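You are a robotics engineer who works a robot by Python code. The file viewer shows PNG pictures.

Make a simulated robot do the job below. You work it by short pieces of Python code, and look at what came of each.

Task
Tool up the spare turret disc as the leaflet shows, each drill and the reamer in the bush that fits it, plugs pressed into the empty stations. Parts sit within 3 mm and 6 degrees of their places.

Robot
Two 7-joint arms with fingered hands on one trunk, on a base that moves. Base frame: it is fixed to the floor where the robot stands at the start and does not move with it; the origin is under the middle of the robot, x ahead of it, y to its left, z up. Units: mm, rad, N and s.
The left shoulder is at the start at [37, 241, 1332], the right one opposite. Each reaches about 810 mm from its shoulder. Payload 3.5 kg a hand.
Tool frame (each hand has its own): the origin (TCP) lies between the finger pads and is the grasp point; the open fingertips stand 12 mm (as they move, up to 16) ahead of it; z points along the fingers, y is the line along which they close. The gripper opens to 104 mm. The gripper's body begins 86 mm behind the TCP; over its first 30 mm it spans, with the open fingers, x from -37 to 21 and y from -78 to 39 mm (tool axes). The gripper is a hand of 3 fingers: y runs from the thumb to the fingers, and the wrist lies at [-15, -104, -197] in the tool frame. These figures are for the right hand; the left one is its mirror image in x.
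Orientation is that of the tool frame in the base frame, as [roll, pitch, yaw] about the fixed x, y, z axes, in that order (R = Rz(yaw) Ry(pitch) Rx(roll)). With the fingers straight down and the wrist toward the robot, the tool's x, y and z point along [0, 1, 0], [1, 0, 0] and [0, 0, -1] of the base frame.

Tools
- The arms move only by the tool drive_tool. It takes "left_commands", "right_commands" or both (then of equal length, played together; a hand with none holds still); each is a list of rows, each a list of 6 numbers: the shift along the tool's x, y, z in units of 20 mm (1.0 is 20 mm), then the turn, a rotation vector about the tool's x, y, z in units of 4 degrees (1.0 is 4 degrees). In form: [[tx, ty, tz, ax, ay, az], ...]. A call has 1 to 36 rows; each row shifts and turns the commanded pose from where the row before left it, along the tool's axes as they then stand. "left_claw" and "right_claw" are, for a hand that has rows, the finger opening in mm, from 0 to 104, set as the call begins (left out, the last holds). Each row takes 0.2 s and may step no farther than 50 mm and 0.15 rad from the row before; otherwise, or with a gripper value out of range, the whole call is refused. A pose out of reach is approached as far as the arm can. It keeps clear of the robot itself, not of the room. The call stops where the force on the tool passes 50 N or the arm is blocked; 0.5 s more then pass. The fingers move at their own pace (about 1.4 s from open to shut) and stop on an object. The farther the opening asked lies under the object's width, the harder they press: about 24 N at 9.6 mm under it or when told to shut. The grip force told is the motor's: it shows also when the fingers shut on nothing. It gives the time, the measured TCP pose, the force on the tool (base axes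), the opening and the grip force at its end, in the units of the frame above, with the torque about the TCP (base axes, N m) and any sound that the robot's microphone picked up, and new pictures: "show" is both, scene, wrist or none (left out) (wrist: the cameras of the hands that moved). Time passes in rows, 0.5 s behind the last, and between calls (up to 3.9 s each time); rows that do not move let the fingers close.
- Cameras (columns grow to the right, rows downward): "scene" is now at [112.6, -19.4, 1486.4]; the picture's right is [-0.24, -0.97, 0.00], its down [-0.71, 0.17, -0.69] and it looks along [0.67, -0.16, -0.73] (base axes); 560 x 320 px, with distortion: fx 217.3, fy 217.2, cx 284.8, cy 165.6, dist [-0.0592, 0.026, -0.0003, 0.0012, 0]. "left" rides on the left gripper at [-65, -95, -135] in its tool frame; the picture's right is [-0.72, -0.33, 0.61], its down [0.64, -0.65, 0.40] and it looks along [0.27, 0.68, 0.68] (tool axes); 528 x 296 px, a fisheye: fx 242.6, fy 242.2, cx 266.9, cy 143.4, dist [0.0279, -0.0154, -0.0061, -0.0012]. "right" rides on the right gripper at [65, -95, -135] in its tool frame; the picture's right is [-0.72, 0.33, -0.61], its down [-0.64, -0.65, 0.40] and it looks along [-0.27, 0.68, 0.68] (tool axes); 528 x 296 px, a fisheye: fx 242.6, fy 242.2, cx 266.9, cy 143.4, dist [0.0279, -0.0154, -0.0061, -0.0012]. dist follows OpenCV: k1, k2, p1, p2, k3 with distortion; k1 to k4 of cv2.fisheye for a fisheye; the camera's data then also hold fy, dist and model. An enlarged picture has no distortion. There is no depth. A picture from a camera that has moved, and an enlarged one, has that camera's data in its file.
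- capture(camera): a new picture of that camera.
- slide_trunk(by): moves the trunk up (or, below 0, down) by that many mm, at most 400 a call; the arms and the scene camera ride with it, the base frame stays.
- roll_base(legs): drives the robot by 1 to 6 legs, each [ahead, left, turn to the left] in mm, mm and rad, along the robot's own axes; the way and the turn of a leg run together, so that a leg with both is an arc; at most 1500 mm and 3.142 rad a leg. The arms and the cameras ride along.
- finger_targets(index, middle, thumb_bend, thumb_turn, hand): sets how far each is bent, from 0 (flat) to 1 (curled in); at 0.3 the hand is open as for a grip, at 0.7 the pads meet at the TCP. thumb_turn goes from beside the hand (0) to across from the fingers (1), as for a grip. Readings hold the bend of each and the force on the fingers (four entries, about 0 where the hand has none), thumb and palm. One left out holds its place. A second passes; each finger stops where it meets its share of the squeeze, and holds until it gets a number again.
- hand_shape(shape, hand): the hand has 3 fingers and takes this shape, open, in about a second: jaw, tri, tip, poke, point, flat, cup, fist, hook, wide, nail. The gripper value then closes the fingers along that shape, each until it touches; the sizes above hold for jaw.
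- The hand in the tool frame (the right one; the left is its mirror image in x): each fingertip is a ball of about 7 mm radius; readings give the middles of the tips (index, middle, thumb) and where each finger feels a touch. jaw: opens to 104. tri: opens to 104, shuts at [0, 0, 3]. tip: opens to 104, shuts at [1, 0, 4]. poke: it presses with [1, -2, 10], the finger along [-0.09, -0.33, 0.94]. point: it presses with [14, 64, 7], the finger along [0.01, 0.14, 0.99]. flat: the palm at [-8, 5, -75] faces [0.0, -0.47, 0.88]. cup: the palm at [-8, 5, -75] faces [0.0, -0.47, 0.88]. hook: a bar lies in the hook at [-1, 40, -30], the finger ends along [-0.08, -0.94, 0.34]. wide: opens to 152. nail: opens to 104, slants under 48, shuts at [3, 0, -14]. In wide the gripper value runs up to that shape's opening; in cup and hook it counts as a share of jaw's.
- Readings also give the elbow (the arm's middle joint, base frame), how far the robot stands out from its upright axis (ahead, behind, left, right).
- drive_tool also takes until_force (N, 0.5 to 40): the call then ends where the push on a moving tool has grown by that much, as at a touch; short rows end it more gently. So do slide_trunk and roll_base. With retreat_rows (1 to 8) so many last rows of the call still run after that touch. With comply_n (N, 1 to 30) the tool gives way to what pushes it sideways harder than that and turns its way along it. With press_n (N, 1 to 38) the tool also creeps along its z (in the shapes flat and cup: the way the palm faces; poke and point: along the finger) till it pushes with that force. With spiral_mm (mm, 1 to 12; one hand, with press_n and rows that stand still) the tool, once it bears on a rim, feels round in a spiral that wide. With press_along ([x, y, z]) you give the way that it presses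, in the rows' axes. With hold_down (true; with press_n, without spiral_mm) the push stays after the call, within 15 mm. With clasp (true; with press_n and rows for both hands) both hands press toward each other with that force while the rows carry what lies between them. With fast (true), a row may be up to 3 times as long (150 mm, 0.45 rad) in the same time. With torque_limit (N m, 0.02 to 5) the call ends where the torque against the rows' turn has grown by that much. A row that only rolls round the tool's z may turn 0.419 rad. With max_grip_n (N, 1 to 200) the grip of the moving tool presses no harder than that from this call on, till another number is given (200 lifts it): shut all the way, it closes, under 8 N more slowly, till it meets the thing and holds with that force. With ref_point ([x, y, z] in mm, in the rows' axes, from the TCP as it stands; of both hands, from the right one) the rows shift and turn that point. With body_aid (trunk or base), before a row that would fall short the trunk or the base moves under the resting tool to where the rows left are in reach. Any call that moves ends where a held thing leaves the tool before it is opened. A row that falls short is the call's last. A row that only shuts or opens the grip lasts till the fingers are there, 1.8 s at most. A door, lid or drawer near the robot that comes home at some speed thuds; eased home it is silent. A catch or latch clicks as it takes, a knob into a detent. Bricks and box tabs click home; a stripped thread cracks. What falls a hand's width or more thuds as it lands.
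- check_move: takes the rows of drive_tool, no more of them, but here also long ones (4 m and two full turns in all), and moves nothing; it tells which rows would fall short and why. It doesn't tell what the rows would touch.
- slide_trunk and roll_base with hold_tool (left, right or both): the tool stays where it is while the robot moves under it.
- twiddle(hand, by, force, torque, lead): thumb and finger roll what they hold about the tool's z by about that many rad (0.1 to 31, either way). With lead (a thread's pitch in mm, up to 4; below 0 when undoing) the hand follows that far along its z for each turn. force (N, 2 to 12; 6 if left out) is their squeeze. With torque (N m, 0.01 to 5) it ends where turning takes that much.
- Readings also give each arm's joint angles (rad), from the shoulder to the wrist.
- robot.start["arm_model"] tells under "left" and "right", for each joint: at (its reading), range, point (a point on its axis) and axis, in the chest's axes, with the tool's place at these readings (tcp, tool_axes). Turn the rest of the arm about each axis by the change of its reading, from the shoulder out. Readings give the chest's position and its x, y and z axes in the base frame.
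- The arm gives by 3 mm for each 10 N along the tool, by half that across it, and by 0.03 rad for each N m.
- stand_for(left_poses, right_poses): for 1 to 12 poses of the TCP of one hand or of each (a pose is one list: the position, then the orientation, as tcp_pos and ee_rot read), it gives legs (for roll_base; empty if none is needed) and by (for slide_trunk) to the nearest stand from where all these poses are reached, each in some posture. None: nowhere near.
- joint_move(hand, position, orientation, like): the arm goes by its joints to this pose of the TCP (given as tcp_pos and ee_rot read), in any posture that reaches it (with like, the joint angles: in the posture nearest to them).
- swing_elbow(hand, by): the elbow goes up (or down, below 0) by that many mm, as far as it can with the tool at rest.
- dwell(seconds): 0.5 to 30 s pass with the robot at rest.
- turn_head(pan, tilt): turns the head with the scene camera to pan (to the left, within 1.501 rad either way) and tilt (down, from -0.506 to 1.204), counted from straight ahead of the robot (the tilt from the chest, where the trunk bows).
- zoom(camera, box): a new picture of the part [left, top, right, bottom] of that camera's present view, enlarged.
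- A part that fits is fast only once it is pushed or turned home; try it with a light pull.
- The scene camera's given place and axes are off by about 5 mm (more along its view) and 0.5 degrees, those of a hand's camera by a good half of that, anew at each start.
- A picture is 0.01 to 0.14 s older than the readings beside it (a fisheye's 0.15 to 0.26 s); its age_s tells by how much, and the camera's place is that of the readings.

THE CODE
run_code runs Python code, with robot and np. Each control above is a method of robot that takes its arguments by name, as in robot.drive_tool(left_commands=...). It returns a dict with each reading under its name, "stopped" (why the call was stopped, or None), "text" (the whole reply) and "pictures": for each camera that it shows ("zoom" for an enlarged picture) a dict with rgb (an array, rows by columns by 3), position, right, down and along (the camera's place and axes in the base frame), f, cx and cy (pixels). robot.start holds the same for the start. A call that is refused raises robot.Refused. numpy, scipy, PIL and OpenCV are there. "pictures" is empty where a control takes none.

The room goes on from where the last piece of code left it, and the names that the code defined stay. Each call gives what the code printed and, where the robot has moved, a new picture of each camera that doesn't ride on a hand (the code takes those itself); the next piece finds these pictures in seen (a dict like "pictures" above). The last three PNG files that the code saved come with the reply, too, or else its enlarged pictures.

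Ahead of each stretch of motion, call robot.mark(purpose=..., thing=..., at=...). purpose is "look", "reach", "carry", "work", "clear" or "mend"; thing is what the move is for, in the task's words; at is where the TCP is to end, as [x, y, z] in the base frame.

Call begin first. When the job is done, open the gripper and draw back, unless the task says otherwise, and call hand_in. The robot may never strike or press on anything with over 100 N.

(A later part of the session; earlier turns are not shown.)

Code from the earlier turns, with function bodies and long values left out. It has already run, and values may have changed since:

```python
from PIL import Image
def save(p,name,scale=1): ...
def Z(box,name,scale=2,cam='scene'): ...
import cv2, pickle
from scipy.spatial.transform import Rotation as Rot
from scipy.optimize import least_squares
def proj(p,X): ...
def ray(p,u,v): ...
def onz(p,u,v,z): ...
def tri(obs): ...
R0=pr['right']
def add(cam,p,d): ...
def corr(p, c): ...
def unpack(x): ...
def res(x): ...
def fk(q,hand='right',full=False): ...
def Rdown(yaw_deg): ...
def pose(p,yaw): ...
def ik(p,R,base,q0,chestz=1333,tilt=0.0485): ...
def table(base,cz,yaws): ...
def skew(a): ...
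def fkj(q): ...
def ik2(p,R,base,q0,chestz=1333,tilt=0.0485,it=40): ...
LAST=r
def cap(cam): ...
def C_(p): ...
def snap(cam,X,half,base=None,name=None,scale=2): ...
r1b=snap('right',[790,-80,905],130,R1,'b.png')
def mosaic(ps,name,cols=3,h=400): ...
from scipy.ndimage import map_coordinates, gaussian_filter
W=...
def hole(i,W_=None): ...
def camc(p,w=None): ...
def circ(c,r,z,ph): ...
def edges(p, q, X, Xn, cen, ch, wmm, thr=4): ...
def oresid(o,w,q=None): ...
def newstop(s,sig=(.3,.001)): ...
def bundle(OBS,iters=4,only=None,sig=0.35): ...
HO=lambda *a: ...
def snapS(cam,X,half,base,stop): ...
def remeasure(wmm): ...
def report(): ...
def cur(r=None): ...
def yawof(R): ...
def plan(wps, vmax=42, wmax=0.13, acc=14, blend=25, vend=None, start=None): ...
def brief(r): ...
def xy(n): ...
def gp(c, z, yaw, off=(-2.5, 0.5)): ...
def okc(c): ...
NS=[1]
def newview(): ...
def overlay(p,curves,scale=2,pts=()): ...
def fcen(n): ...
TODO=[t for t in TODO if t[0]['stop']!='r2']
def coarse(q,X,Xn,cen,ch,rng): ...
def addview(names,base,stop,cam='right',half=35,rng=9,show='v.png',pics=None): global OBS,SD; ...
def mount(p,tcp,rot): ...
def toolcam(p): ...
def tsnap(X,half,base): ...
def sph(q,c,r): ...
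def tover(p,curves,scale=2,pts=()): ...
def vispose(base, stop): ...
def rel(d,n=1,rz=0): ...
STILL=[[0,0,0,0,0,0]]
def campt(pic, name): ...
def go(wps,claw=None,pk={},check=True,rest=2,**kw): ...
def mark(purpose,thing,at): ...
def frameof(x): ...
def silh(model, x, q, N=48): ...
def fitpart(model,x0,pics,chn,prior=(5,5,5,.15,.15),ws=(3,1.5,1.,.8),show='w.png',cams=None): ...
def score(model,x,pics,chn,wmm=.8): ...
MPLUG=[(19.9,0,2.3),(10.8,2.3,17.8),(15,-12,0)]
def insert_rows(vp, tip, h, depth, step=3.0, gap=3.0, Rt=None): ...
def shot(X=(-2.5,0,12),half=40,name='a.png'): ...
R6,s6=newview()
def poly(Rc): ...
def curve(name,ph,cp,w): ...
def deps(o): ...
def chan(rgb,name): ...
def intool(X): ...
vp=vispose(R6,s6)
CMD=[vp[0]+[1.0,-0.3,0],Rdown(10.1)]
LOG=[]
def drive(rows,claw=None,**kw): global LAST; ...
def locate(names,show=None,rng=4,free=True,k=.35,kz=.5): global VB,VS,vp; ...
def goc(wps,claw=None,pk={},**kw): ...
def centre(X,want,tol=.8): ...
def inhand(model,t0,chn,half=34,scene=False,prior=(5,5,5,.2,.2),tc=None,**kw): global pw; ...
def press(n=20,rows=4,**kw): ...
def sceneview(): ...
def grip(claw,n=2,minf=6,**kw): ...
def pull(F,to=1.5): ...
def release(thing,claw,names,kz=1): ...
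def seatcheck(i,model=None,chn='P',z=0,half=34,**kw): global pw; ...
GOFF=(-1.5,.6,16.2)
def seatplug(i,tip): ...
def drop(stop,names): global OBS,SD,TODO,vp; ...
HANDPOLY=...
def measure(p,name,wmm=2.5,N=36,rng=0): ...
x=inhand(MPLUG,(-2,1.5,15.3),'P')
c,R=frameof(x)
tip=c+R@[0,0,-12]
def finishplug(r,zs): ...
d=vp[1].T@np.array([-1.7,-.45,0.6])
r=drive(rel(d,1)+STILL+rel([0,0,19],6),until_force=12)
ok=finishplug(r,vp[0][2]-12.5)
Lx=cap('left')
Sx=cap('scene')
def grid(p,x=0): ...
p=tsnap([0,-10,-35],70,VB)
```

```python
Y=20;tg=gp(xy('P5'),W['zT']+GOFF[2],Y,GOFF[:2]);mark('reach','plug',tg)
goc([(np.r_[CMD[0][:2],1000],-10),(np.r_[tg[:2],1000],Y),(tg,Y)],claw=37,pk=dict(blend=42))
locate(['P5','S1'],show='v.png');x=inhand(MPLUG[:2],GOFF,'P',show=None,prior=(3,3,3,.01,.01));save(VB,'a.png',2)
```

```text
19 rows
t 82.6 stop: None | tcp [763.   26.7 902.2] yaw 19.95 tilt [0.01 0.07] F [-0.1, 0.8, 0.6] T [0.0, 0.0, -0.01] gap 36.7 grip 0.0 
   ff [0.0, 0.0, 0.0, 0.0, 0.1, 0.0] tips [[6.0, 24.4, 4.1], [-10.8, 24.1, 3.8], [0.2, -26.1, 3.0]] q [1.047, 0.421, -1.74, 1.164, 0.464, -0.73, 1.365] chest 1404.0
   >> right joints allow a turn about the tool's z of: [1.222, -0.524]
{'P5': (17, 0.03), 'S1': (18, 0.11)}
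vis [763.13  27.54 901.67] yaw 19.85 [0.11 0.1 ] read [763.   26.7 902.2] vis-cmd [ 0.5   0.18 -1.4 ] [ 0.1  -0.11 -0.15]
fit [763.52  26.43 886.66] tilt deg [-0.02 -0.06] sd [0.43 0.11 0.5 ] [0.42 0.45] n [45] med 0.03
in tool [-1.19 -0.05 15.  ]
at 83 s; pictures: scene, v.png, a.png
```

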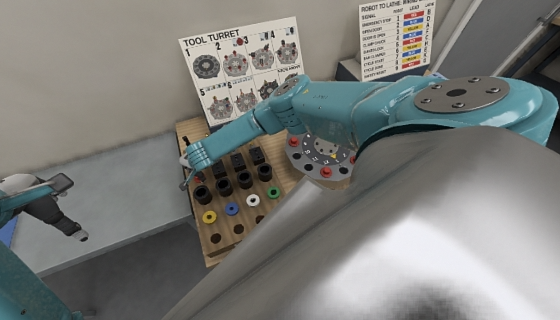

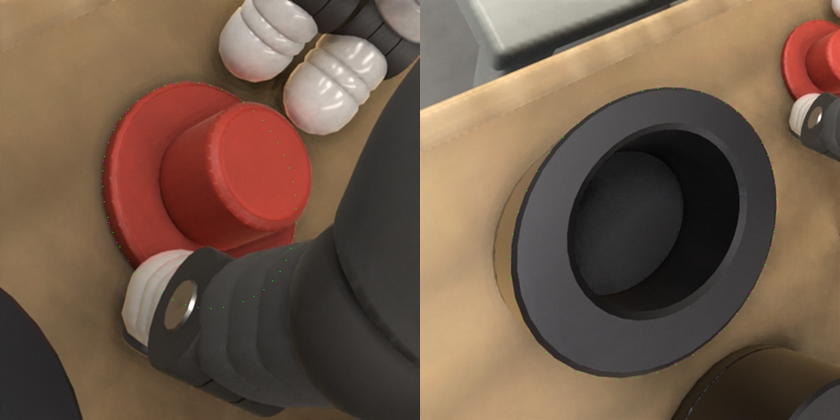

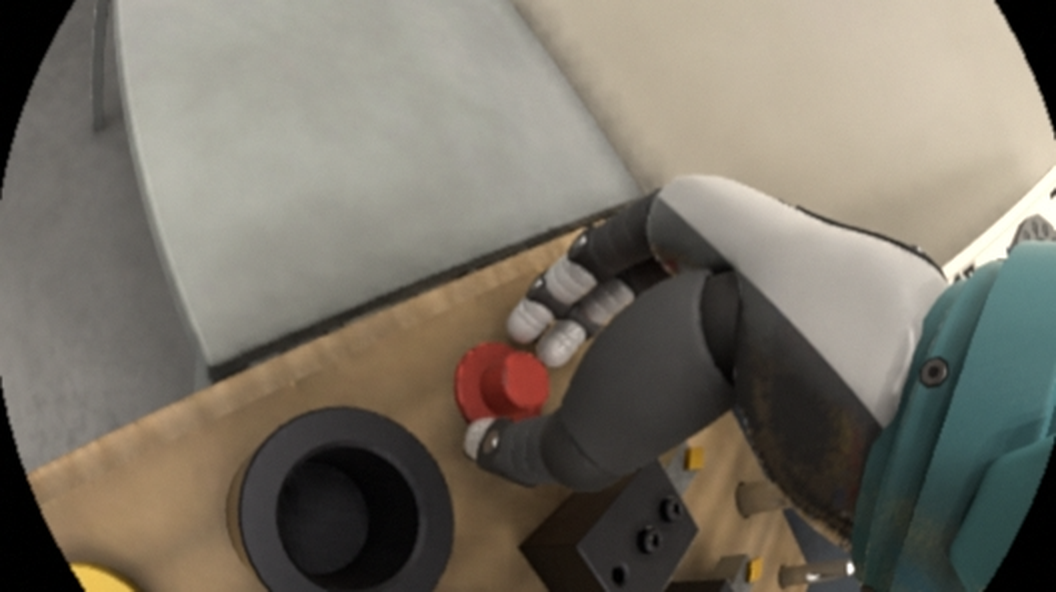

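```python
HP=[]
for c_ in ([752,-46,915],[745,-118,915]):
    try: HP.append(snapS('right',c_,50,VB,VS))
    except Exception as e: print(e)
centre(x[:3],GOFF,tol=.8)
assert grip(8)
h=hole(7);Y=-12;tg=gp(h,h[2]+16+17,Y,(-1.9,0.7));mark('carry','plug',tg-[0,0,17])
goc([(np.r_[CMD[0][:2],995],20),(np.r_[tg[:2],1000],Y),(tg,Y)],pk=dict(blend=30))
locate(HO(8,10,11)+['ring'],show='v.png')
x=inhand(MPLUG,(-1.5,0,16),'P');c,R=frameof(x);tip=c+R@[0,0,-12];print(hole(7)-tip)
```

```text
off [ 0.31 -0.65 -1.2 ]
t 83.3 stop: None | tcp [762.6  25.9 902.1] yaw 19.95 tilt [0.01 0.07] F [-0.5, 0.1, -0.9] T [0.03, 0.01, -0.01] gap 36.7 grip 0.1 
   ff [0.0, 0.1, 0.1, 0.0, 0.0, 0.0] tips [[6.0, 24.4, 4.1], [-10.8, 24.1, 3.8], [0.2, -26.1, 3.0]] q [1.049, 0.424, -1.738, 1.171, 0.464, -0.733, 1.365] chest 1403.9
   >> right joints allow a turn about the tool's z of: [1.222, -0.524]
t 84.3 stop: None | tcp [762.2  26.  902.1] yaw 19.95 tilt [0.01 0.07] F [-1.1, 0.7, -0.2] T [0.0, 0.02, -0.03] gap 17.7 grip 16.8 
   ff [9.3, 4.1, 0.0, 0.1, 14.1, 0.0] tips [[6.6, 15.2, 2.8], [-11.1, 15.0, 2.5], [0.1, -14.5, 1.4]] q [1.049, 0.424, -1.74, 1.171, 0.464, -0.735, 1.365] chest 1403.9
   >> right joints allow a turn about the tool's z of: [1.222, -0.524]
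touch [[3.9, 11.1, 2.7], [-7.5, 9.9, 2.7], [-1.3, -9.3, 3.4]]
19 rows
t 88.2 stop: None | tcp [ 761.8 -438.4  955. ] yaw -12.08 tilt [-0.   -0.18] F [0.4, 0.5, 0.2] T [0.0, -0.02, 0.01] gap 15.9 grip 19.6 
   ff [11.6, 6.2, 0.0, 0.0, 16.9, 0.1] tips [[6.7, 14.2, 2.8], [-12.0, 15.5, 3.6], [-1.0, -14.2, 1.5]] q [0.97, 1.368, -1.733, 1.382, 0.599, -0.389, 1.415] chest 1404.2
   >> right joints allow a turn about the tool's z of: [1.92, -0.175]
{'h8': (28, 0.03), 'h10': (15, 0.02), 'ring': (50, 0.04)}
vis [ 761.34 -437.01  955.06] yaw -12.02 [-0.11  0.03] read [ 761.8 -438.4  955. ] vis-cmd [ 0.75 -0.08 -0.45] [ 0.03  0.11 -0.02]
fit [ 762.31 -440.15  940.13] tilt deg [0.26 1.42] sd [0.31 0.28 0.56] [0.97 0.84] n [46] med 0.04
in tool [-2.87  1.63 14.92]
[-1.03  0.96 -5.61]
at 88 s; pictures: scene, v.png, w.png
```

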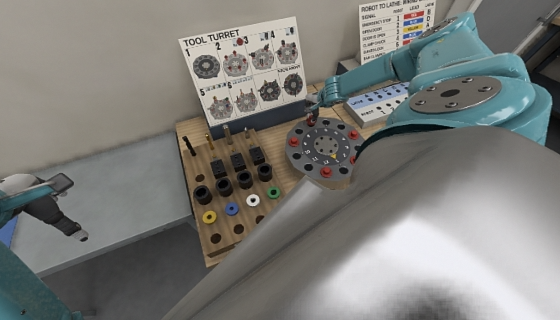

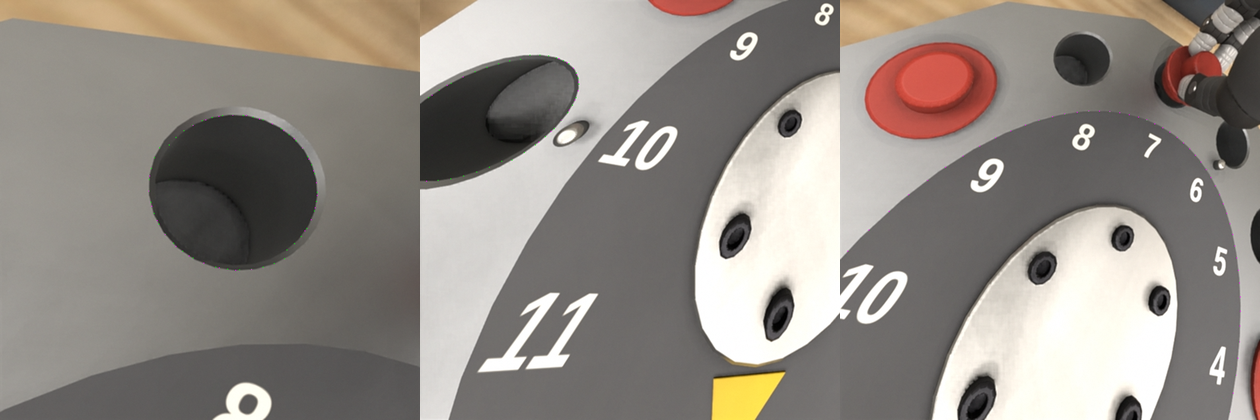

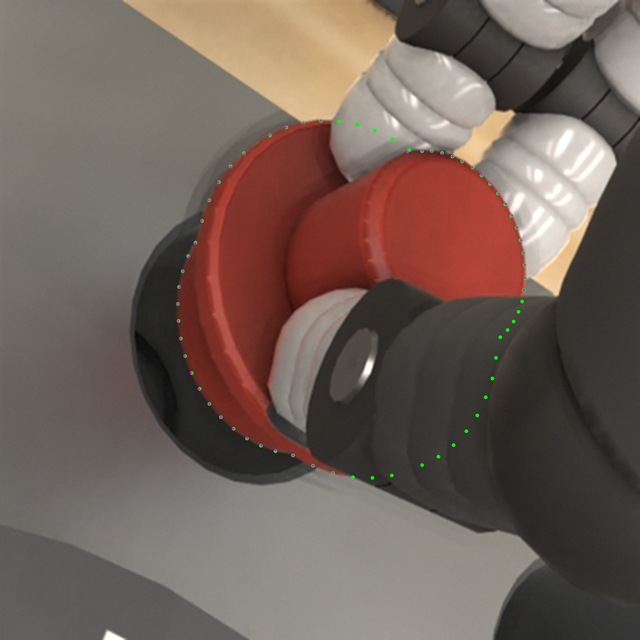

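```python
def debias(X,d=.45):
    v=X-VB['position'];return X+d*v/np.linalg.norm(v)
ok=seatplug(7,debias(tip));print(ok)
if ok:
    release('plug',40,HO(8)+['ring']);seatcheck(7)
else: shot()
```

```text
t 90.3 stop: None | tcp [ 759.2 -436.2  937.6] yaw -12.19 tilt [ 0.11 -0.2 ] F [-2.7, -1.3, 11.3] T [-0.02, 0.04, 0.0] gap 16.6 grip 21.7 
   ff [11.6, 6.5, 0.0, 0.0, 22.6, 0.0] tips [[4.2, 12.7, 2.7], [-12.6, 13.9, 2.4], [-1.0, -14.2, 1.5]] q [0.913, 1.323, -1.71, 1.328, 0.525, -0.365, 1.496] chest 1402.9
   >> right joints allow a turn about the tool's z of: [1.745, -1.047]
   >> heard: snap
to seat -0.7153469820600549
t 91.1 stop: None | tcp [ 759.2 -436.2  937.8] yaw -12.19 tilt [-0.03 -0.29] F [-3.1, -1.1, 3.9] T [0.0, 0.02, -0.05] gap 16.6 grip 21.1 
   ff [10.7, 7.4, 0.0, 0.0, 19.1, 0.1] tips [[4.2, 12.7, 2.7], [-12.6, 13.9, 2.4], [-1.0, -14.2, 1.5]] q [0.915, 1.325, -1.712, 1.333, 0.531, -0.368, 1.491] chest 1403.3
   >> right joints allow a turn about the tool's z of: [1.92, -1.047]
t 91.8 stop: None | tcp [ 759.9 -436.4  937.9] yaw -12.02 tilt [-0.11 -0.09] F [-1.0, -0.5, -2.0] T [0.03, 0.02, -0.04] gap 16.8 grip 21.2 
   ff [11.6, 7.1, 0.0, 0.0, 17.3, 0.1] tips [[5.9, 13.2, 3.4], [-12.6, 13.9, 2.4], [-1.0, -14.2, 1.5]] q [0.916, 1.328, -1.712, 1.337, 0.534, -0.368, 1.485] chest 1403.8
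   >> right joints allow a turn about the tool's z of: [1.92, -0.175]
pull -2.0 k 2.3 rose 0.2999999999999545
True
t 93.4 stop: None | tcp [ 759.5 -435.8  938.8] yaw -12.02 tilt [-0.11 -0.09] F [-1.0, -0.1, -1.0] T [0.0, 0.0, 0.0] gap 39.7 grip 0.0 
   ff [0.0, 0.0, 0.0, 0.0, 0.1, 0.0] tips [[5.7, 25.5, 4.7], [-11.6, 26.2, 2.9], [-0.1, -28.4, 3.2]] q [0.918, 1.33, -1.714, 1.339, 0.538, -0.368, 1.482] chest 1403.9
   >> right joints allow a turn about the tool's z of: [1.92, -0.175]
{'h8': (28, 0.06), 'ring': (46, 0.03)}
vis [ 760.3  -435.8   939.04] yaw -12.08 [ 0.06 -0.1 ] read [ 759.5 -435.8  938.8] vis-cmd [0.62 0.01 1.02] [-0.1  -0.08 -0.08]
fit [ 760.72 -439.19  923.5 ] tilt deg [0.06 0.05] sd [0.32 0.3  0.46] [0.67 0.58] n [46] med 0.03
seat [-0.24  0.13  0.93]
at 93 s; pictures: scene, w.png
```

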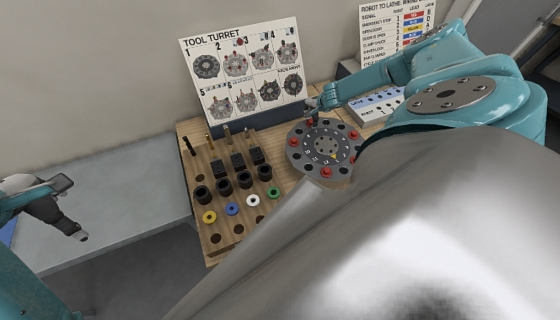

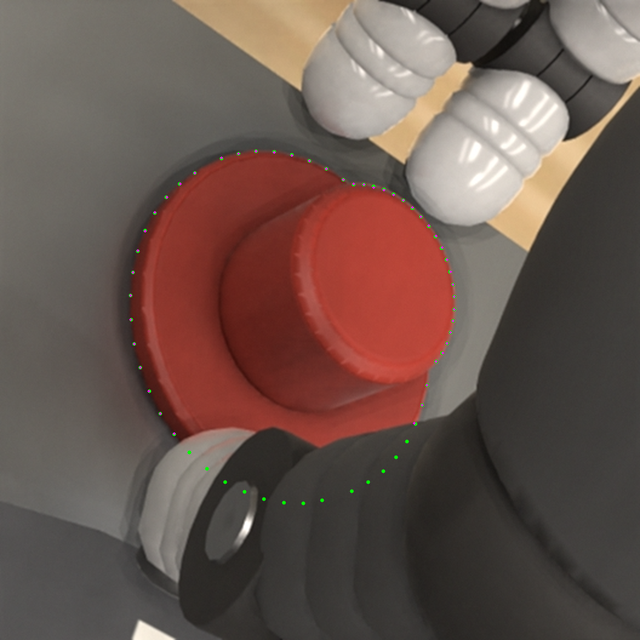

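```python
FREE=[1,8,10,11]
Sx,ss=sceneview();Lx=cap('left')
NS[0]+=1;ls='l%d'%NS[0];newstop(ls,(1,.0012));addview(['By','Bb','S1','S1i','S2','S2i'],Lx,ls,cam='left',rng=3,show=None)
hs=snapS('scene',[750,-118,910],105,Sx,ss);save(hs,'a.png',2)
hl=snapS('left',[752,-60,910],60,Lx,ls);save(hl,'b.png',2)
save(HP[0],'c.png',2);print(len(HP))
q=camc(r1b)
for z in (920,923): print([onz(q,u/2-.25,v/2-.25,z)[:2] for u,v in[(302,408),(500,316),(573,440),(377,545),(368,462)]])
```

```text
{'h1': (28, 0.11), 'h8': (28, 0.09), 'h10': (28, 0.1), 'h11': (29, 0.09), 'ring': (95, 0.03)}
{'By': (36, 0.05), 'Bb': (36, 0.05), 'S1': (18, 0.02), 'S1i': (36, 0.12), 'S2': (18, 0.07), 'S2i': (36, 0.09)}
2
[array([728.5 , -22.01]), array([782.6 , -27.92]), array([778.63, -68.36]), array([723.62, -62.09]), array([733.4 , -42.86])]
[array([727.61, -22.36]), array([781.37, -28.23]), array([777.42, -68.41]), array([722.75, -62.19]), array([732.47, -43.07])]
at 93 s; pictures: a.png, b.png, c.png
```

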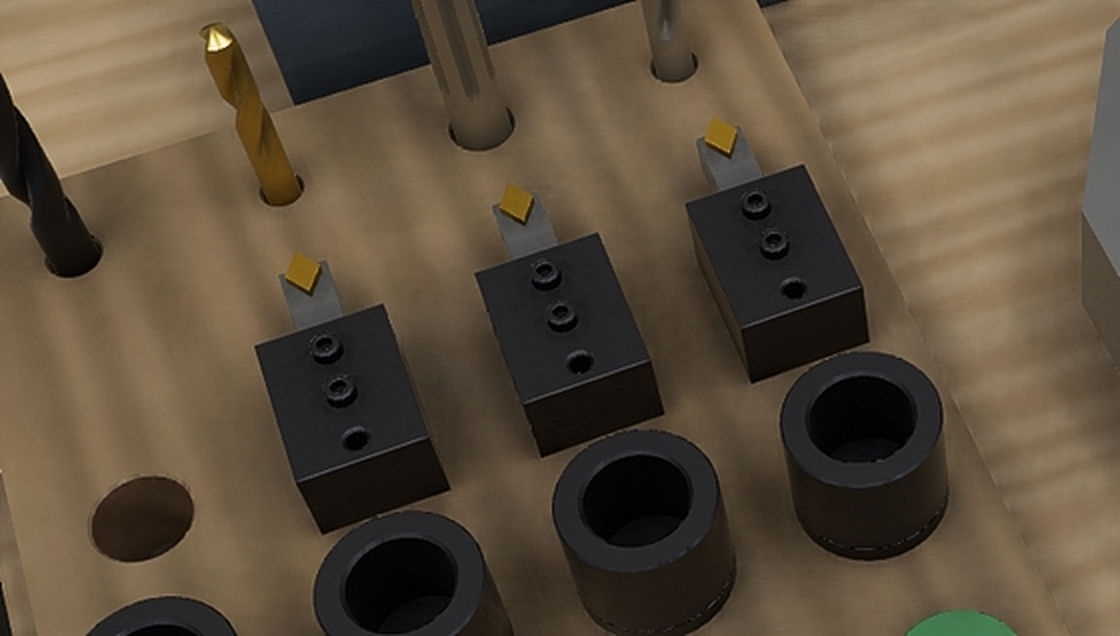

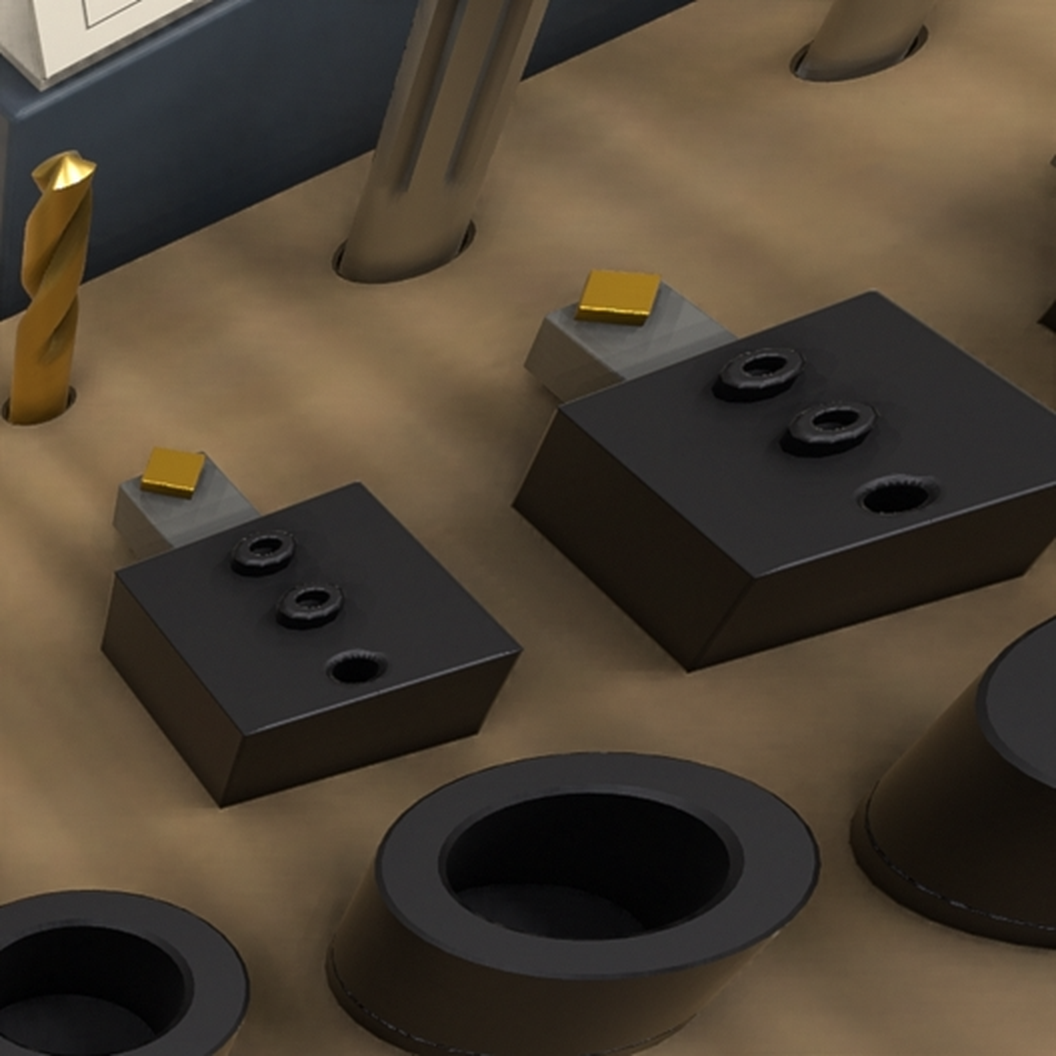

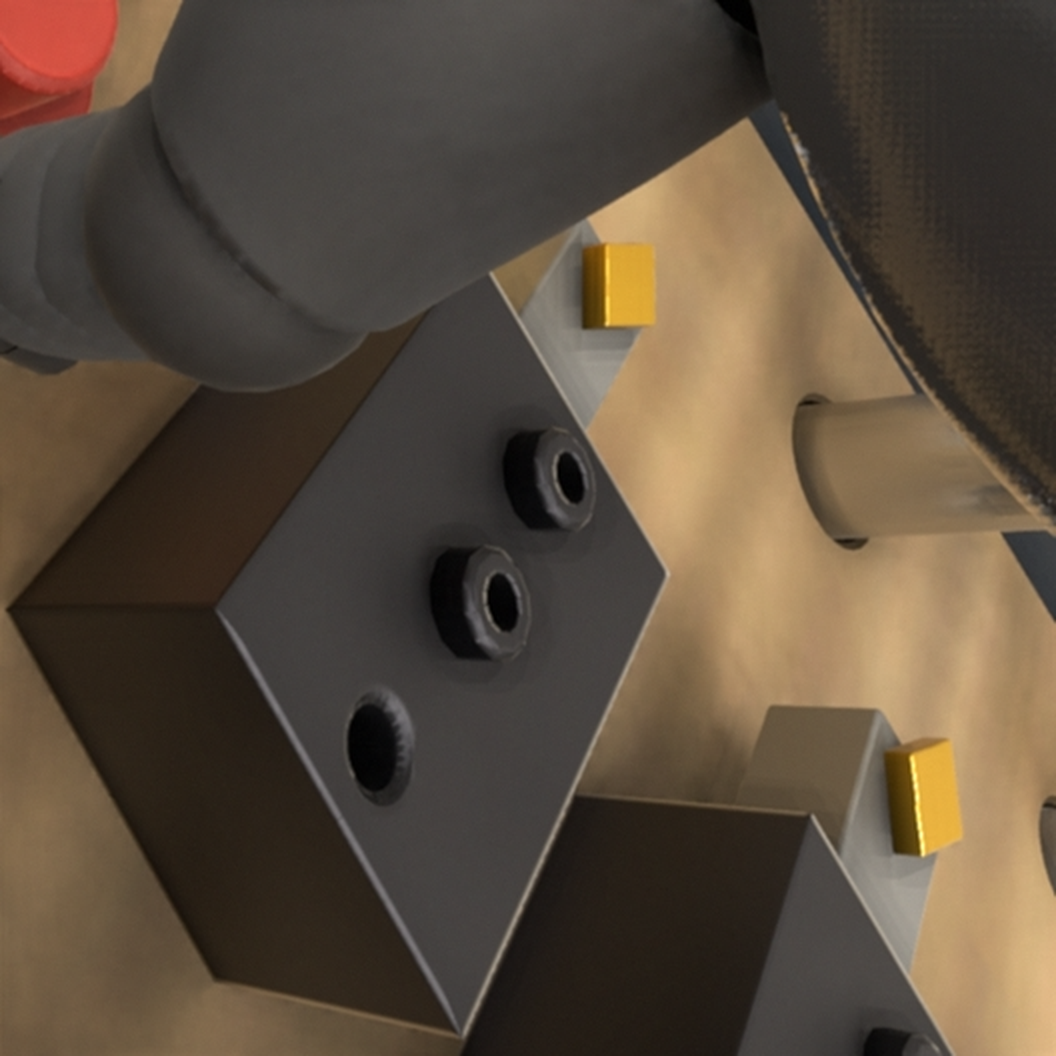

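```python
HC=[]
def hadd(p,i,d):
    for k,(u,v) in d.items(): HC.append((camc(p),i,k,u/2-.25,v/2-.25))
hadd(hs,0,dict(tRL=(296,481),tFL=(255,346),tFR=(384,304),tRR=(429,435),bRL=(323,533),bRR=(448,489),pin=(356,438)))
hadd(hs,1,dict(tRL=(523,404),tFL=(474,273),tFR=(598,233),tRR=(650,359),bRL=(542,456),bRR=(664,413),pin=(580,362)))
hadd(hs,2,dict(tRL=(743,329),tFL=(686,204),tFR=(804,165),tRR=(864,287),bRL=(752,383),bRR=(869,342),pin=(794,288)))
hadd(hl,0,dict(tRL=(245,736),tFL=(116,573),tFR=(359,481),tRR=(522,650),bRL=(222,807),bFL=(102,650),bRR=(477,733),pin=(357,668)))
hadd(hl,1,dict(tRL=(755,578),tFL=(560,405),tFR=(876,290),bRL=(691,672),bFL=(513,505),bRR=(1022,575),pin=(899,495)))
hadd(HP[0],0,dict(tRL=(217,609),tFR=(670,574),tRR=(461,1035),bRL=(7,609),bRR=(215,980),pin=(381,745)));hadd(HP[0],1,dict(tFL=(812,814)))
hadd(r1b,0,dict(tRL=(302,408),tFL=(500,316),tFR=(573,440),tRR=(377,545),bRL=(274,440),bRR=(350,571),pin=(368,462)))
hadd(r1b,1,dict(tRL=(440,650),tFL=(628,535),tFR=(701,663),tRR=(518,792),bRL=(405,669),bRR=(481,804),pin=(505,702)))
hadd(r1b,2,dict(tRL=(580,897),tFL=(757,759),tFR=(831,888),tRR=(660,1038),bRL=(539,905),pin=(643,945)))
def hpt(k,d):
    b,f,w,h=d
    if k=='pin': return np.array([0,0,h])
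    return np.array([-b if k[1]=='R' else f,w/2 if k[2]=='L' else -w/2,h if k[0]=='t' else 0])
def f(x):
    r=[]
    for q,i,k,u,v in HC:
        X=Rot.from_euler('z',x[5+3*i+2]).as_matrix()@hpt(k,x[:4])+np.r_[x[5+3*i:7+3*i],x[4]]
        d=ray(q,u,v);e=X-q['position'];r+=list(e-d*(e@d))
    return np.array(r)
s=least_squares(f,[7,47,40,34,886.5,733,-43,-.11,725,-114,-.11,717,-186,-.11],loss='soft_l1',f_scale=.3);HX=s.x
print(HX[:5],[ (HX[5+3*i:7+3*i],np.degrees(HX[7+3*i])) for i in range(3)],np.abs(s.fun).max(),s.fun.std())
step=(xy('P4')-xy('P1'))/3;print(step,np.degrees(np.arctan2(step[0],-step[1])))
for i in range(3):
    g=xy('P5')+step*(i+1);a=HX[7+3*i];print(g,Rot.from_euler('z',-a).as_matrix()[:2,:2]@(g-HX[5+3*i:7+3*i]))
p=[p for p,ns in TODO if p['stop']==s6 and ns==['h10']][0];q=camc(p);u10=(hole(10)-fcen('ring'))/W['RD']
s=least_squares(lambda x:proj(q,hole(10)-u10*x[0]+[0,0,x[1]])[0]-[826/2-.25,632/2-.25],[20,6]);print('pin',s.x)
print(W['zT'],W['zD'],np.degrees(W['a0']),[hole(i) for i in(1,6,10)])
```

```text
[  7.8   47.54  41.44  31.57 886.34] [(array([734.04, -43.15]), np.float64(-6.152748855199939)), (array([ 726.41, -114.71]), np.float64(-6.1660152372688835)), (array([ 718.73, -186.5 ]), np.float64(-6.013642517475864))] 0.8826557112384634 0.22929134641510343
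[ -7.7  -71.57] -6.142411902324167
[755.71 -45.38] [21.78  0.1 ]
[ 748.01 -116.95] [21.71  0.09]
[ 740.31 -188.53] [21.67  0.24]
pin [22.14  7.26]
886.9602873723072 922.5678112244465 173.89676492628746 [array([ 522.05, -413.77,  922.57]), array([ 738.56, -497.33,  922.57]), array([ 654.27, -307.09,  922.57])]
at 93 s; pictures: none, as the robot has not moved
```

```python
def hpose(i):
    a=HX[7+3*i];return np.r_[HX[5+3*i:7+3*i]+22*np.array([np.cos(a),np.sin(a)]),HX[4]],np.degrees(a)
def coarse_rows(wps,start=None):
    p,R=start or (CMD[0],CMD[1]);rows=[]
    for q,y in wps:
        R2=Rdown(y);q=np.array(q,float);rows.append([float(v) for v in np.r_[R.T@(q-p)/20,np.degrees(Rot.from_matrix(R.T@R2).as_rotvec())/4]]);p,R=q,R2
    return rows
H=[hpose(i)[0] for i in range(3)];up=lambda p,z:np.r_[p[:2],z]
seq=[(up(CMD[0],990),-12),(up(H[0],990),84),(up(H[0],914),84),(up(H[0],1010),84),(up(hole(6),1010),54),(up(hole(6),950),54),(up(hole(6),1000),54),
(up(H[1],990),84),(up(H[1],914),84),(up(H[1],1010),84),([640,-280,1010],-6),(up(hole(1),1010),-96),(up(hole(1),950),-96),(up(hole(1),1000),-96),
(up(H[2],990),-96),(up(H[2],914),-96),(up(H[2],1000),-96),(up(hole(10),1000),-6),(up(hole(10),950),-6)]
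print(robot.check_move(right_commands=coarse_rows(seq))['text'])
```

```text
right hand would fall short: row 6 (row 6: the arm is stretched; short by 28.0 mm and 0.0 rad; another posture of the arm reaches the last pose; with body_aid the robot looks for a place from which the rows are in reach)
right fingertips at the last pose, as now bent (base frame): [[681.0, -304.0, 946.0], [679.0, -322.0, 947.0], [626.0, -305.0, 947.0]]
at 93 s; pictures: scene
```

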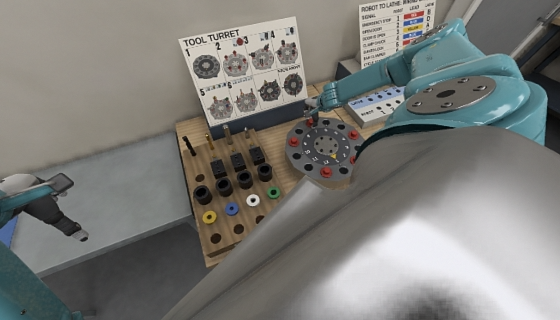

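```python
for dz in (70,90,110):
    s2=[(np.array(p,float)+[-.12*dz*.947,-.12*dz*.32,dz],y) for p,y in seq]
    print(dz,robot.check_move(right_commands=coarse_rows([(CMD[0]+[0,0,dz],-12)]+s2))['text'].split('\n')[0])
print(robot.check_move(right_commands=coarse_rows(seq[:5]+seq[6:]))['text'].split('\n')[0])
```

```text
70 every row is in reach
90 right hand would fall short: row 13 (row 13: joint 4 at its end (1 is at the shoulder); short by 135.0 mm and 1.169 rad; another posture of the arm reaches the last pose; with body_aid the robot looks for a place from which the rows are in reach)
110 right hand would fall short: row 13, 14 (row 13: joint 4 at its end (1 is at the shoulder); short by 157.0 mm and 1.379 rad; another posture of the arm reaches the last pose; with body_aid the robot looks for a place from which the rows are in reach)
every row is in reach
at 93 s; pictures: scene
```

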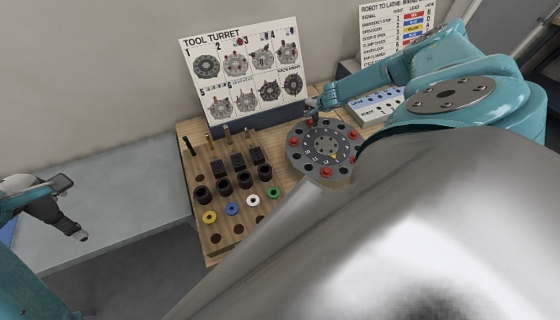

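```python
pa=snapS('scene',vp[0]+[0,0,15],60,Sx,ss);save(pa,'a.png',2)
pb=tsnap([0,0,-10],50,VB);pb['stop']=VS;save(pb,'b.png',2)
```

```text
at 93 s; pictures: a.png, b.png
```

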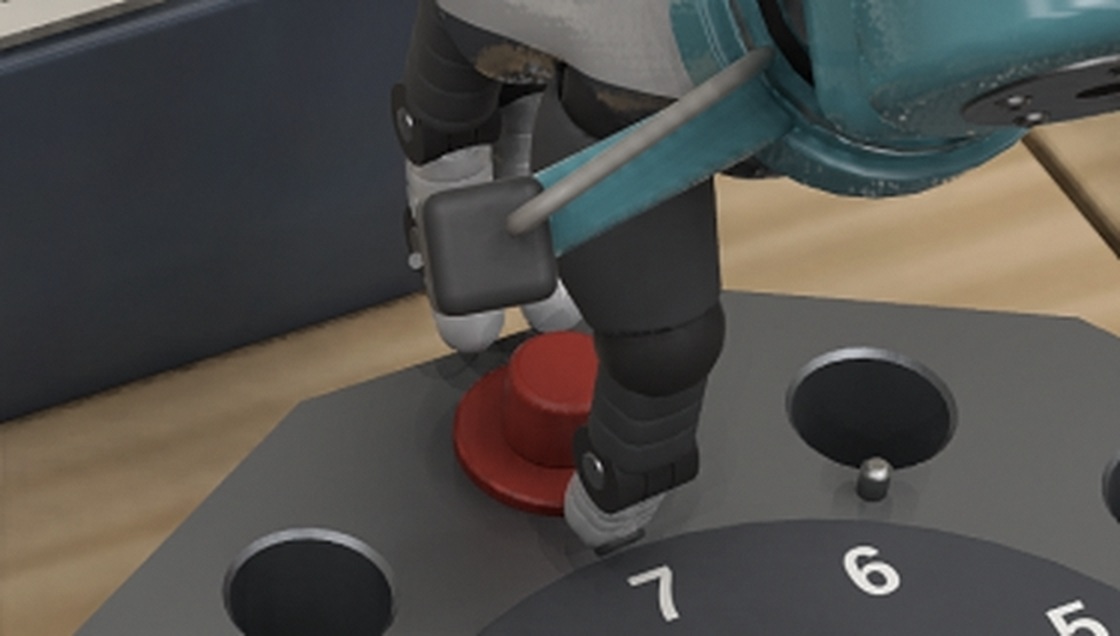

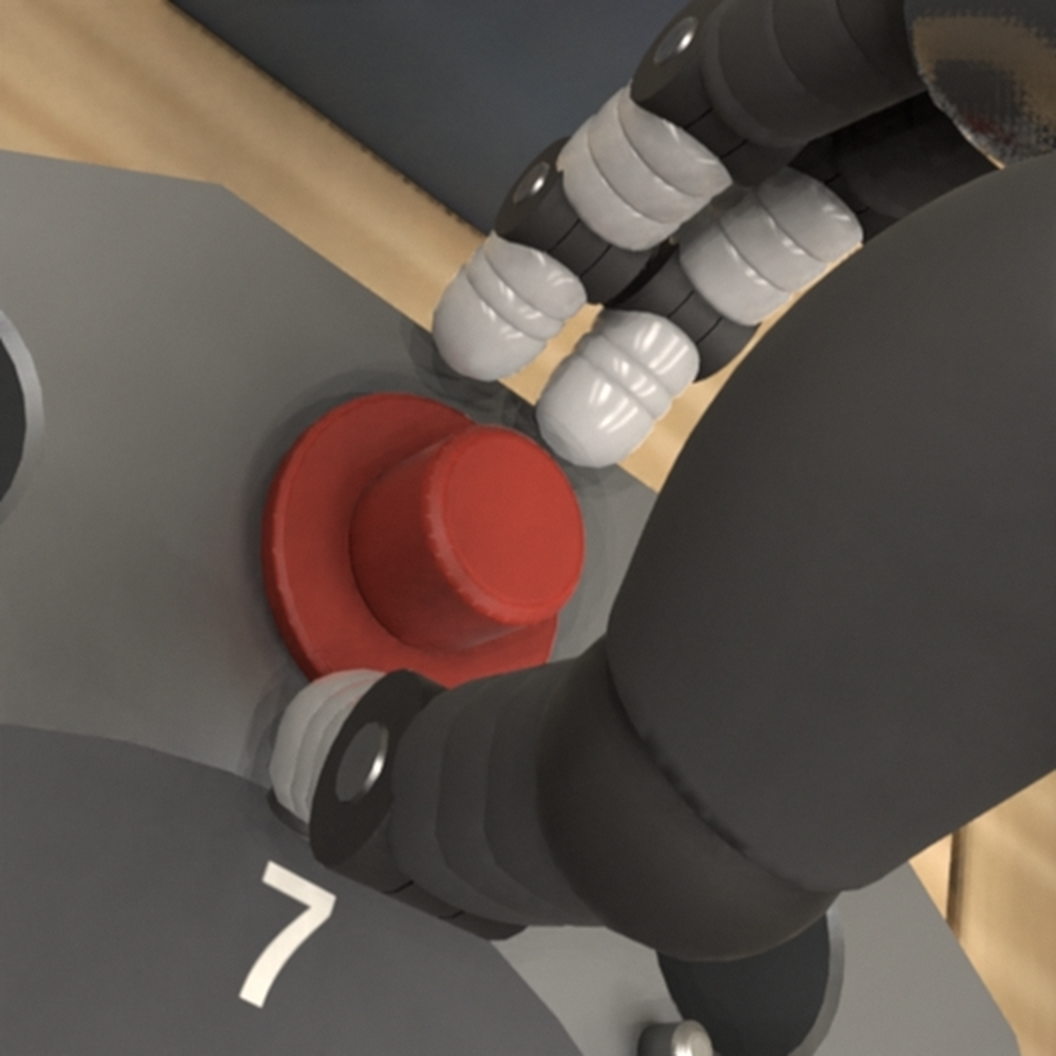

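```python
qa,qb=camc(pa),camc(pb)
for n,a,b in (('thumb IP pin',(594,468),(362,762)),('index PIP pin',(406,121),(676,39)),('thumb knuckle',(664,345),(690,800))):
    X,e=tri([(qa,a[0]/2-.25,a[1]/2-.25),(qb,b[0]/2-.25,b[1]/2-.25)]);print(n,intool(X),e)
qt=toolcam(pb)
for n,(u,v),x_ in (('thumb IP',(362,762),8.5),('DIP',(533,183),14.5),('PIP',(676,39),15.5)):
    d=ray(qt,u/2-.25,v/2-.25);print(n,qt['position']+d*(x_-qt['position'][0])/d[0])
```

```text
thumb IP pin [  9.08 -38.61 -18.76] [0.04847439763836962, 0.04847439763826031]
index PIP pin [ 16.97  39.95 -35.27] [0.2972646221601192, 0.29726462216019217]
thumb knuckle [  1.49 -43.13 -51.18] [0.3963588201658234, 0.3963588201659184]
thumb IP [  8.5  -38.   -17.44]
DIP [14.5  34.96 -9.96]
PIP [ 15.5   44.88 -31.54]
at 93 s; pictures: none, as the robot has not moved
```

```python
HOFF=np.array([-1.2,0,27.])
def trunk(by,**kw):
    global LAST
    LAST=robot.slide_trunk(by=by,**kw);brief(LAST)
    if 'hold_tool' not in kw: CMD[0][2]+=by
    return LAST
c,a=hpose(0);Y=a+90;tg=gp(c,c[2]+HOFF[2],Y,HOFF[:2]);mark('reach','turning tool holder',tg)
goc([(np.r_[CMD[0][:2],1010],-12),(np.r_[tg[:2],1025],Y)],claw=50,rest=0)
trunk(-75)
VB=cap('right');save(VB,'a.png',2);print(CMD[0])
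```

```text
18 rows
t 97.2 stop: None | tcp [ 754.5  -45.5 1025. ] yaw 83.89 tilt [-0.28  0.06] F [-0.9, 0.2, 0.3] T [0.0, -0.03, 0.02] gap 48.4 grip 0.1 
   ff [0.0, 0.0, 0.0, 0.0, 0.0, 0.0] tips [[6.0, 31.9, 3.8], [-10.9, 32.3, 3.4], [0.2, -32.7, 3.0]] q [1.267, 0.791, -1.656, 1.304, 1.96, -0.719, -0.906] chest 1404.1
   >> right joints allow a turn about the tool's z of: [0.175, -0.873]
t 98.6 stop: None | tcp [755.8 -45.2 950.6] yaw 83.66 tilt [0.01 0.09] F [-0.8, 0.1, -0.4] T [0.02, 0.01, -0.02] gap 48.4 grip 0.0 
   ff [0.1, 0.0, 0.0, 0.1, 0.1, 0.1] tips [[6.0, 31.9, 3.8], [-10.9, 32.3, 3.4], [0.2, -32.7, 3.0]] q [0.855, 0.731, -0.916, 1.365, 1.475, -1.051, -0.805] chest 1327.1
[754.72 -45.38 950.  ]
at 99 s; pictures: scene, a.png
```

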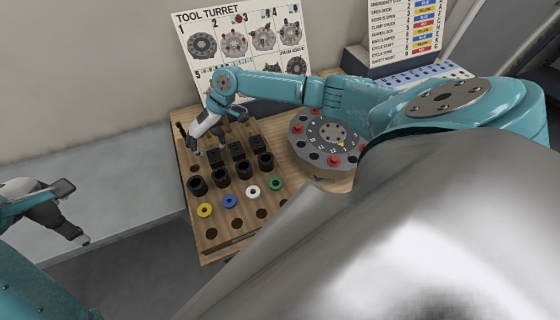

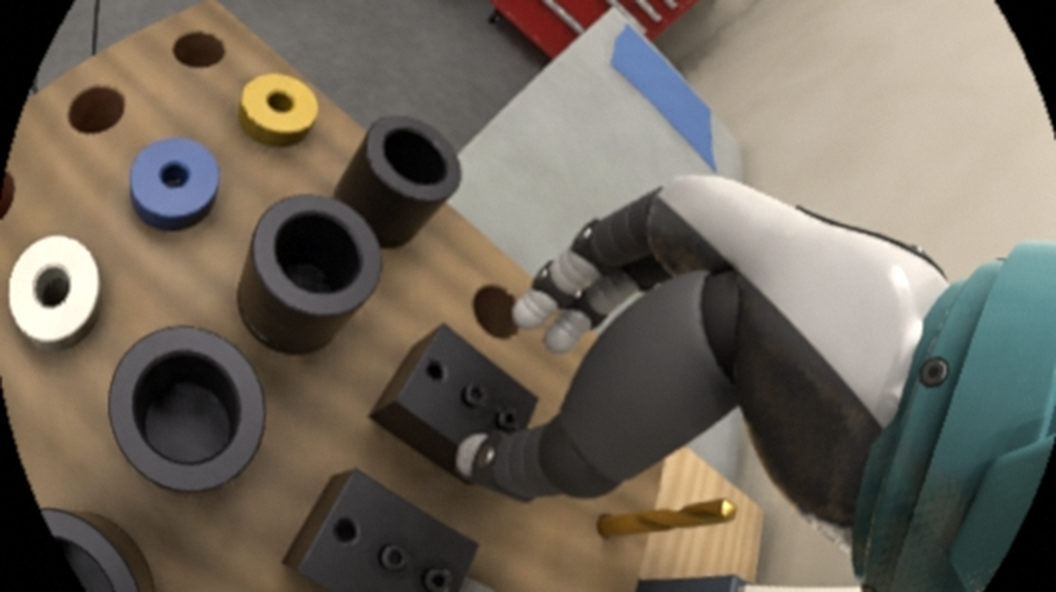

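```python
locate(['S2','S2i','S3i','Bb','Bw','By'],kz=1,k=.5)
HB=dict(b=29.8,f=25.6,w=41.5,h=31.6,Ls=36.)
def boxsegs(x,q):
    c,R=frame6(x);cp=R.T@(q['position']-c);b,f_,w,h=HB['b'],HB['f'],HB['w']/2,HB['h'];S=[]
    vis={'R':cp[0]<-b,'F':cp[0]>f_,'L':cp[1]>w,'r':cp[1]<-w}
    C={('R','L'):(-b,w),('F','L'):(f_,w),('F','r'):(f_,-w),('R','r'):(-b,-w)}
    for face,(A,B) in {'L':((-b,w),(f_,w)),'F':((f_,w),(f_,-w)),'r':((f_,-w),(-b,-w)),'R':((-b,-w),(-b,w))}.items():
        S.append((np.r_[A,h],np.r_[B,h]))
        if vis[face]: S.append((np.r_[A,0],np.r_[B,0]))
    for (f1,f2),A in C.items():
        if vis[f1]!=vis[f2]: S.append((np.r_[A,0],np.r_[A,h]))
    P_=[]
    for A,B in S:
        L=np.linalg.norm(B-A)
        for t in np.arange(2,L-1.5,2.5): P_.append(np.r_[A+(B-A)*t/L,(B-A)/L])
    return np.array(P_)
def frame6(x): return np.array(x[:3]),Rot.from_rotvec([x[3],x[4],0]).as_matrix()@Rot.from_euler('z',x[5]).as_matrix()
def edges_abs(p,q,X,T,wmm,thr=2.0):
    u=proj(q,X);t=proj(q,X+.05*T)-u;n=np.c_[t[:,1],-t[:,0]];n/=np.linalg.norm(n,axis=1)[:,None]+1e-12
    dv=np.cross(X-q['position'],T);dv/=np.linalg.norm(dv,axis=1)[:,None];sc=np.abs(((proj(q,X+0.1*dv)-u)*n).sum(1))*10
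    s=np.linspace(-wmm,wmm,61);xs=u[:,0,None]+n[:,0,None]*s*sc[:,None];ys=u[:,1,None]+n[:,1,None]*s*sc[:,None]
    a=np.sqrt(p['rgb'].astype(float))*12;H_,W_=a.shape[:2];ok=(xs.min(1)>1)&(xs.max(1)<W_-2)&(ys.min(1)>1)&(ys.max(1)<H_-2)
    g=np.sqrt(sum(np.gradient(map_coordinates(gaussian_filter(a[...,k],1.6),[ys,xs],order=3,mode='nearest'),axis=1)**2 for k in range(3)))/((s[1]-s[0])*sc[:,None])
    k=g.argmax(1);gm=g.max(1);ok&=(k>1)&(k<59)&(gm>thr)
    wt=np.clip(g-0.6*gm[:,None],0,None)*(np.abs(s[None]-s[k][:,None])*sc[:,None]<3);d=(wt*s).sum(1)/(wt.sum(1)+1e-9)
    ob=u+n*(d*sc)[:,None]
    if p['cam']=='R':
        b=dict(R0);b.update({k:p[k] for k in('position','right','down','along')})
        ok&=np.array([cv2.pointPolygonTest(HANDPOLY,(float(a_),float(b_)),False)<0 for a_,b_ in proj(b,np.array([p['position']+ray(p,*o) for o in ob]))])
    return ob,n,sc,ok
def fit6(ptsfun,x0,pics,prior=(4,4,4,.1,.1,.1),ws=(2.5,1.5,1.,.7),show='w.png',thr=2.0):
    x0=np.array(x0,float);x=x0.copy();qs=[camc(p) for p in pics]
    for wmm in ws:
        D=[];c,R=frame6(x)
        for p,q in zip(pics,qs):
            S=ptsfun(x,q);ob,n,sc,ok=edges_abs(p,q,S[:,:3]@R.T+c,S[:,3:6]@R.T,wmm,thr);D.append((q,S[ok,:3],ob[ok],n[ok],sc[ok]))
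        def f(x):
            c,R=frame6(x);return np.concatenate([((proj(q,S@R.T+c)-ob)*n).sum(1)/sc for q,S,ob,n,sc in D if len(S)]+[0.3*(x-x0)/prior])
        s=least_squares(f,x,loss='cauchy',f_scale=max(.15,wmm/6),x_scale=[1,1,1,.03,.03,.03]);x=s.x
    sd_=0.3*np.sqrt(np.diag(np.linalg.inv(s.jac.T@s.jac)))
    print('fit',x[:3],'tilt,yaw',np.degrees(x[3:]),'sd',sd_[:3],np.degrees(sd_[3:]),'n',[len(d[1]) for d in D],'med',round(float(np.median(np.abs(s.fun[:-6]))),2))
    if show:
        c,R=frame6(x);ims=[]
        for p,q,d in zip(pics,qs,D):
            im=cv2.resize(p['rgb'],None,fx=2,fy=2,interpolation=cv2.INTER_CUBIC).copy()
            for u in proj(q,ptsfun(x,q)[:,:3]@R.T+c): cv2.circle(im,(int(round(u[0]*2+.5)),int(round(u[1]*2+.5))),3,(0,255,0),-1)
            for u in d[2]: cv2.circle(im,(int(round(u[0]*2+.5)),int(round(u[1]*2+.5))),2,(255,0,255),-1)
            ims.append(im)
        mosaic(ims,show,cols=len(ims),h=700 if len(ims)<3 else 500)
    return x
c,a=hpose(0);pw=snapS('right',c+[0,0,18],48,VB,VS)
x=fit6(boxsegs,np.r_[c,0,0,np.radians(a)],[pw]);print(x[:3]-c,intool(x[:3]))
```

```text
{'S2': (18, 0.14), 'S2i': (34, 0.21), 'S3i': (33, 0.46), 'Bb': (33, 0.08), 'Bw': (27, 0.03), 'By': (36, 0.05)}
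vis [754.87 -45.05 949.22] yaw 83.69 [-0.1   0.16] read [755.8 -45.2 950.6] vis-cmd [ 0.15  0.32 -0.78] [ 0.16  0.1  -0.16]
fit [755.87 -46.05 888.26] tilt,yaw [ 0.07  0.12 -6.14] sd [0.1  0.14 0.24] [0.21 0.17 0.16] n [111] med 0.02
[-0.05 -0.54  1.92] [-1.23 -1.03 60.96]
at 99 s; pictures: w.png
```

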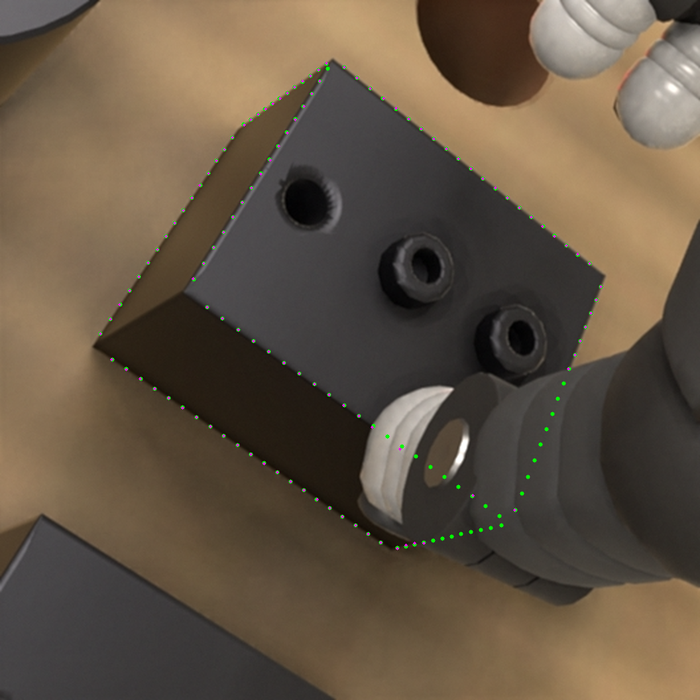

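```python
drop(VS,['S3i','S2i'])
for d in ((29.9,25.9,41.8,31.8),(30,26,42,32)):
    HB.update(zip('bfwh',d));x=fit6(boxsegs,np.r_[c,0,0,np.radians(a)],[pw],show=None);print(x[:3]-c,W['zT'],intool(x[:3]))
HB.update(zip('bfwh',(29.9,25.9,41.8,31.8)));x=fit6(boxsegs,np.r_[c,0,0,np.radians(a)],[pw],show=None)
d=intool(x[:3])-HOFF-[0,-.3,0];print(d)
drive(rel(d*[1,1,.4],1)+rel(d*[0,0,.4],1)+rel(d*[0,0,.2],1)+STILL*2)
locate(['S2','Bb','Bw','By'])
pw=snapS('right',c+[0,0,18],48,VB,VS);x=fit6(boxsegs,x,[pw]);print(intool(x[:3]))
```

```text
fit [756.33 -45.69 887.38] tilt,yaw [ 0.04  0.13 -6.12] sd [0.1  0.14 0.25] [0.21 0.17 0.16] n [109] med 0.02
[ 0.41 -0.19  1.04] 886.7928870268573 [-1.58 -0.38 62.32]
fit [756.66 -45.28 886.44] tilt,yaw [ 0.07  0.1  -6.14] sd [0.1  0.14 0.25] [0.21 0.17 0.16] n [109] med 0.02
[0.74 0.23 0.1 ] 886.7928870268573 [-1.87  0.07 63.27]
fit [756.33 -45.69 887.38] tilt,yaw [ 0.04  0.13 -6.12] sd [0.1  0.14 0.25] [0.21 0.17 0.16] n [109] med 0.02
[-0.38 -0.08 35.32]
t 99.7 stop: None | tcp [754.5 -45.5 914.4] yaw 83.72 tilt [-0.06 -0.02] F [-0.3, 0.1, 0.8] T [-0.01, 0.01, -0.02] gap 48.4 grip 0.2 
   ff [0.0, 0.0, 0.0, 0.0, 0.0, 0.1] tips [[6.0, 31.9, 3.8], [-10.9, 32.3, 3.4], [0.2, -32.7, 3.0]] q [0.813, 0.686, -0.922, 1.272, 1.477, -1.0, -0.89] chest 1327.0
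   >> right joints allow a turn about the tool's z of: [3.316, -0.873]
{'S2': (17, 0.17), 'Bb': (32, 0.06), 'Bw': (18, 0.17), 'By': (36, 0.06)}
vis [754.98 -45.07 915.  ] yaw 83.72 [-0.24  0.13] read [754.5 -45.5 914.4] vis-cmd [-0.18  0.26  1.11] [ 0.1   0.22 -0.1 ]
fit [755.95 -45.66 886.42] tilt,yaw [ 0.03  0.31 -6.22] sd [0.13 0.26 0.38] [0.22 0.18 0.21] n [84] med 0.02
[-1.16 -0.53 28.58]
at 100 s; pictures: scene, w.png
```

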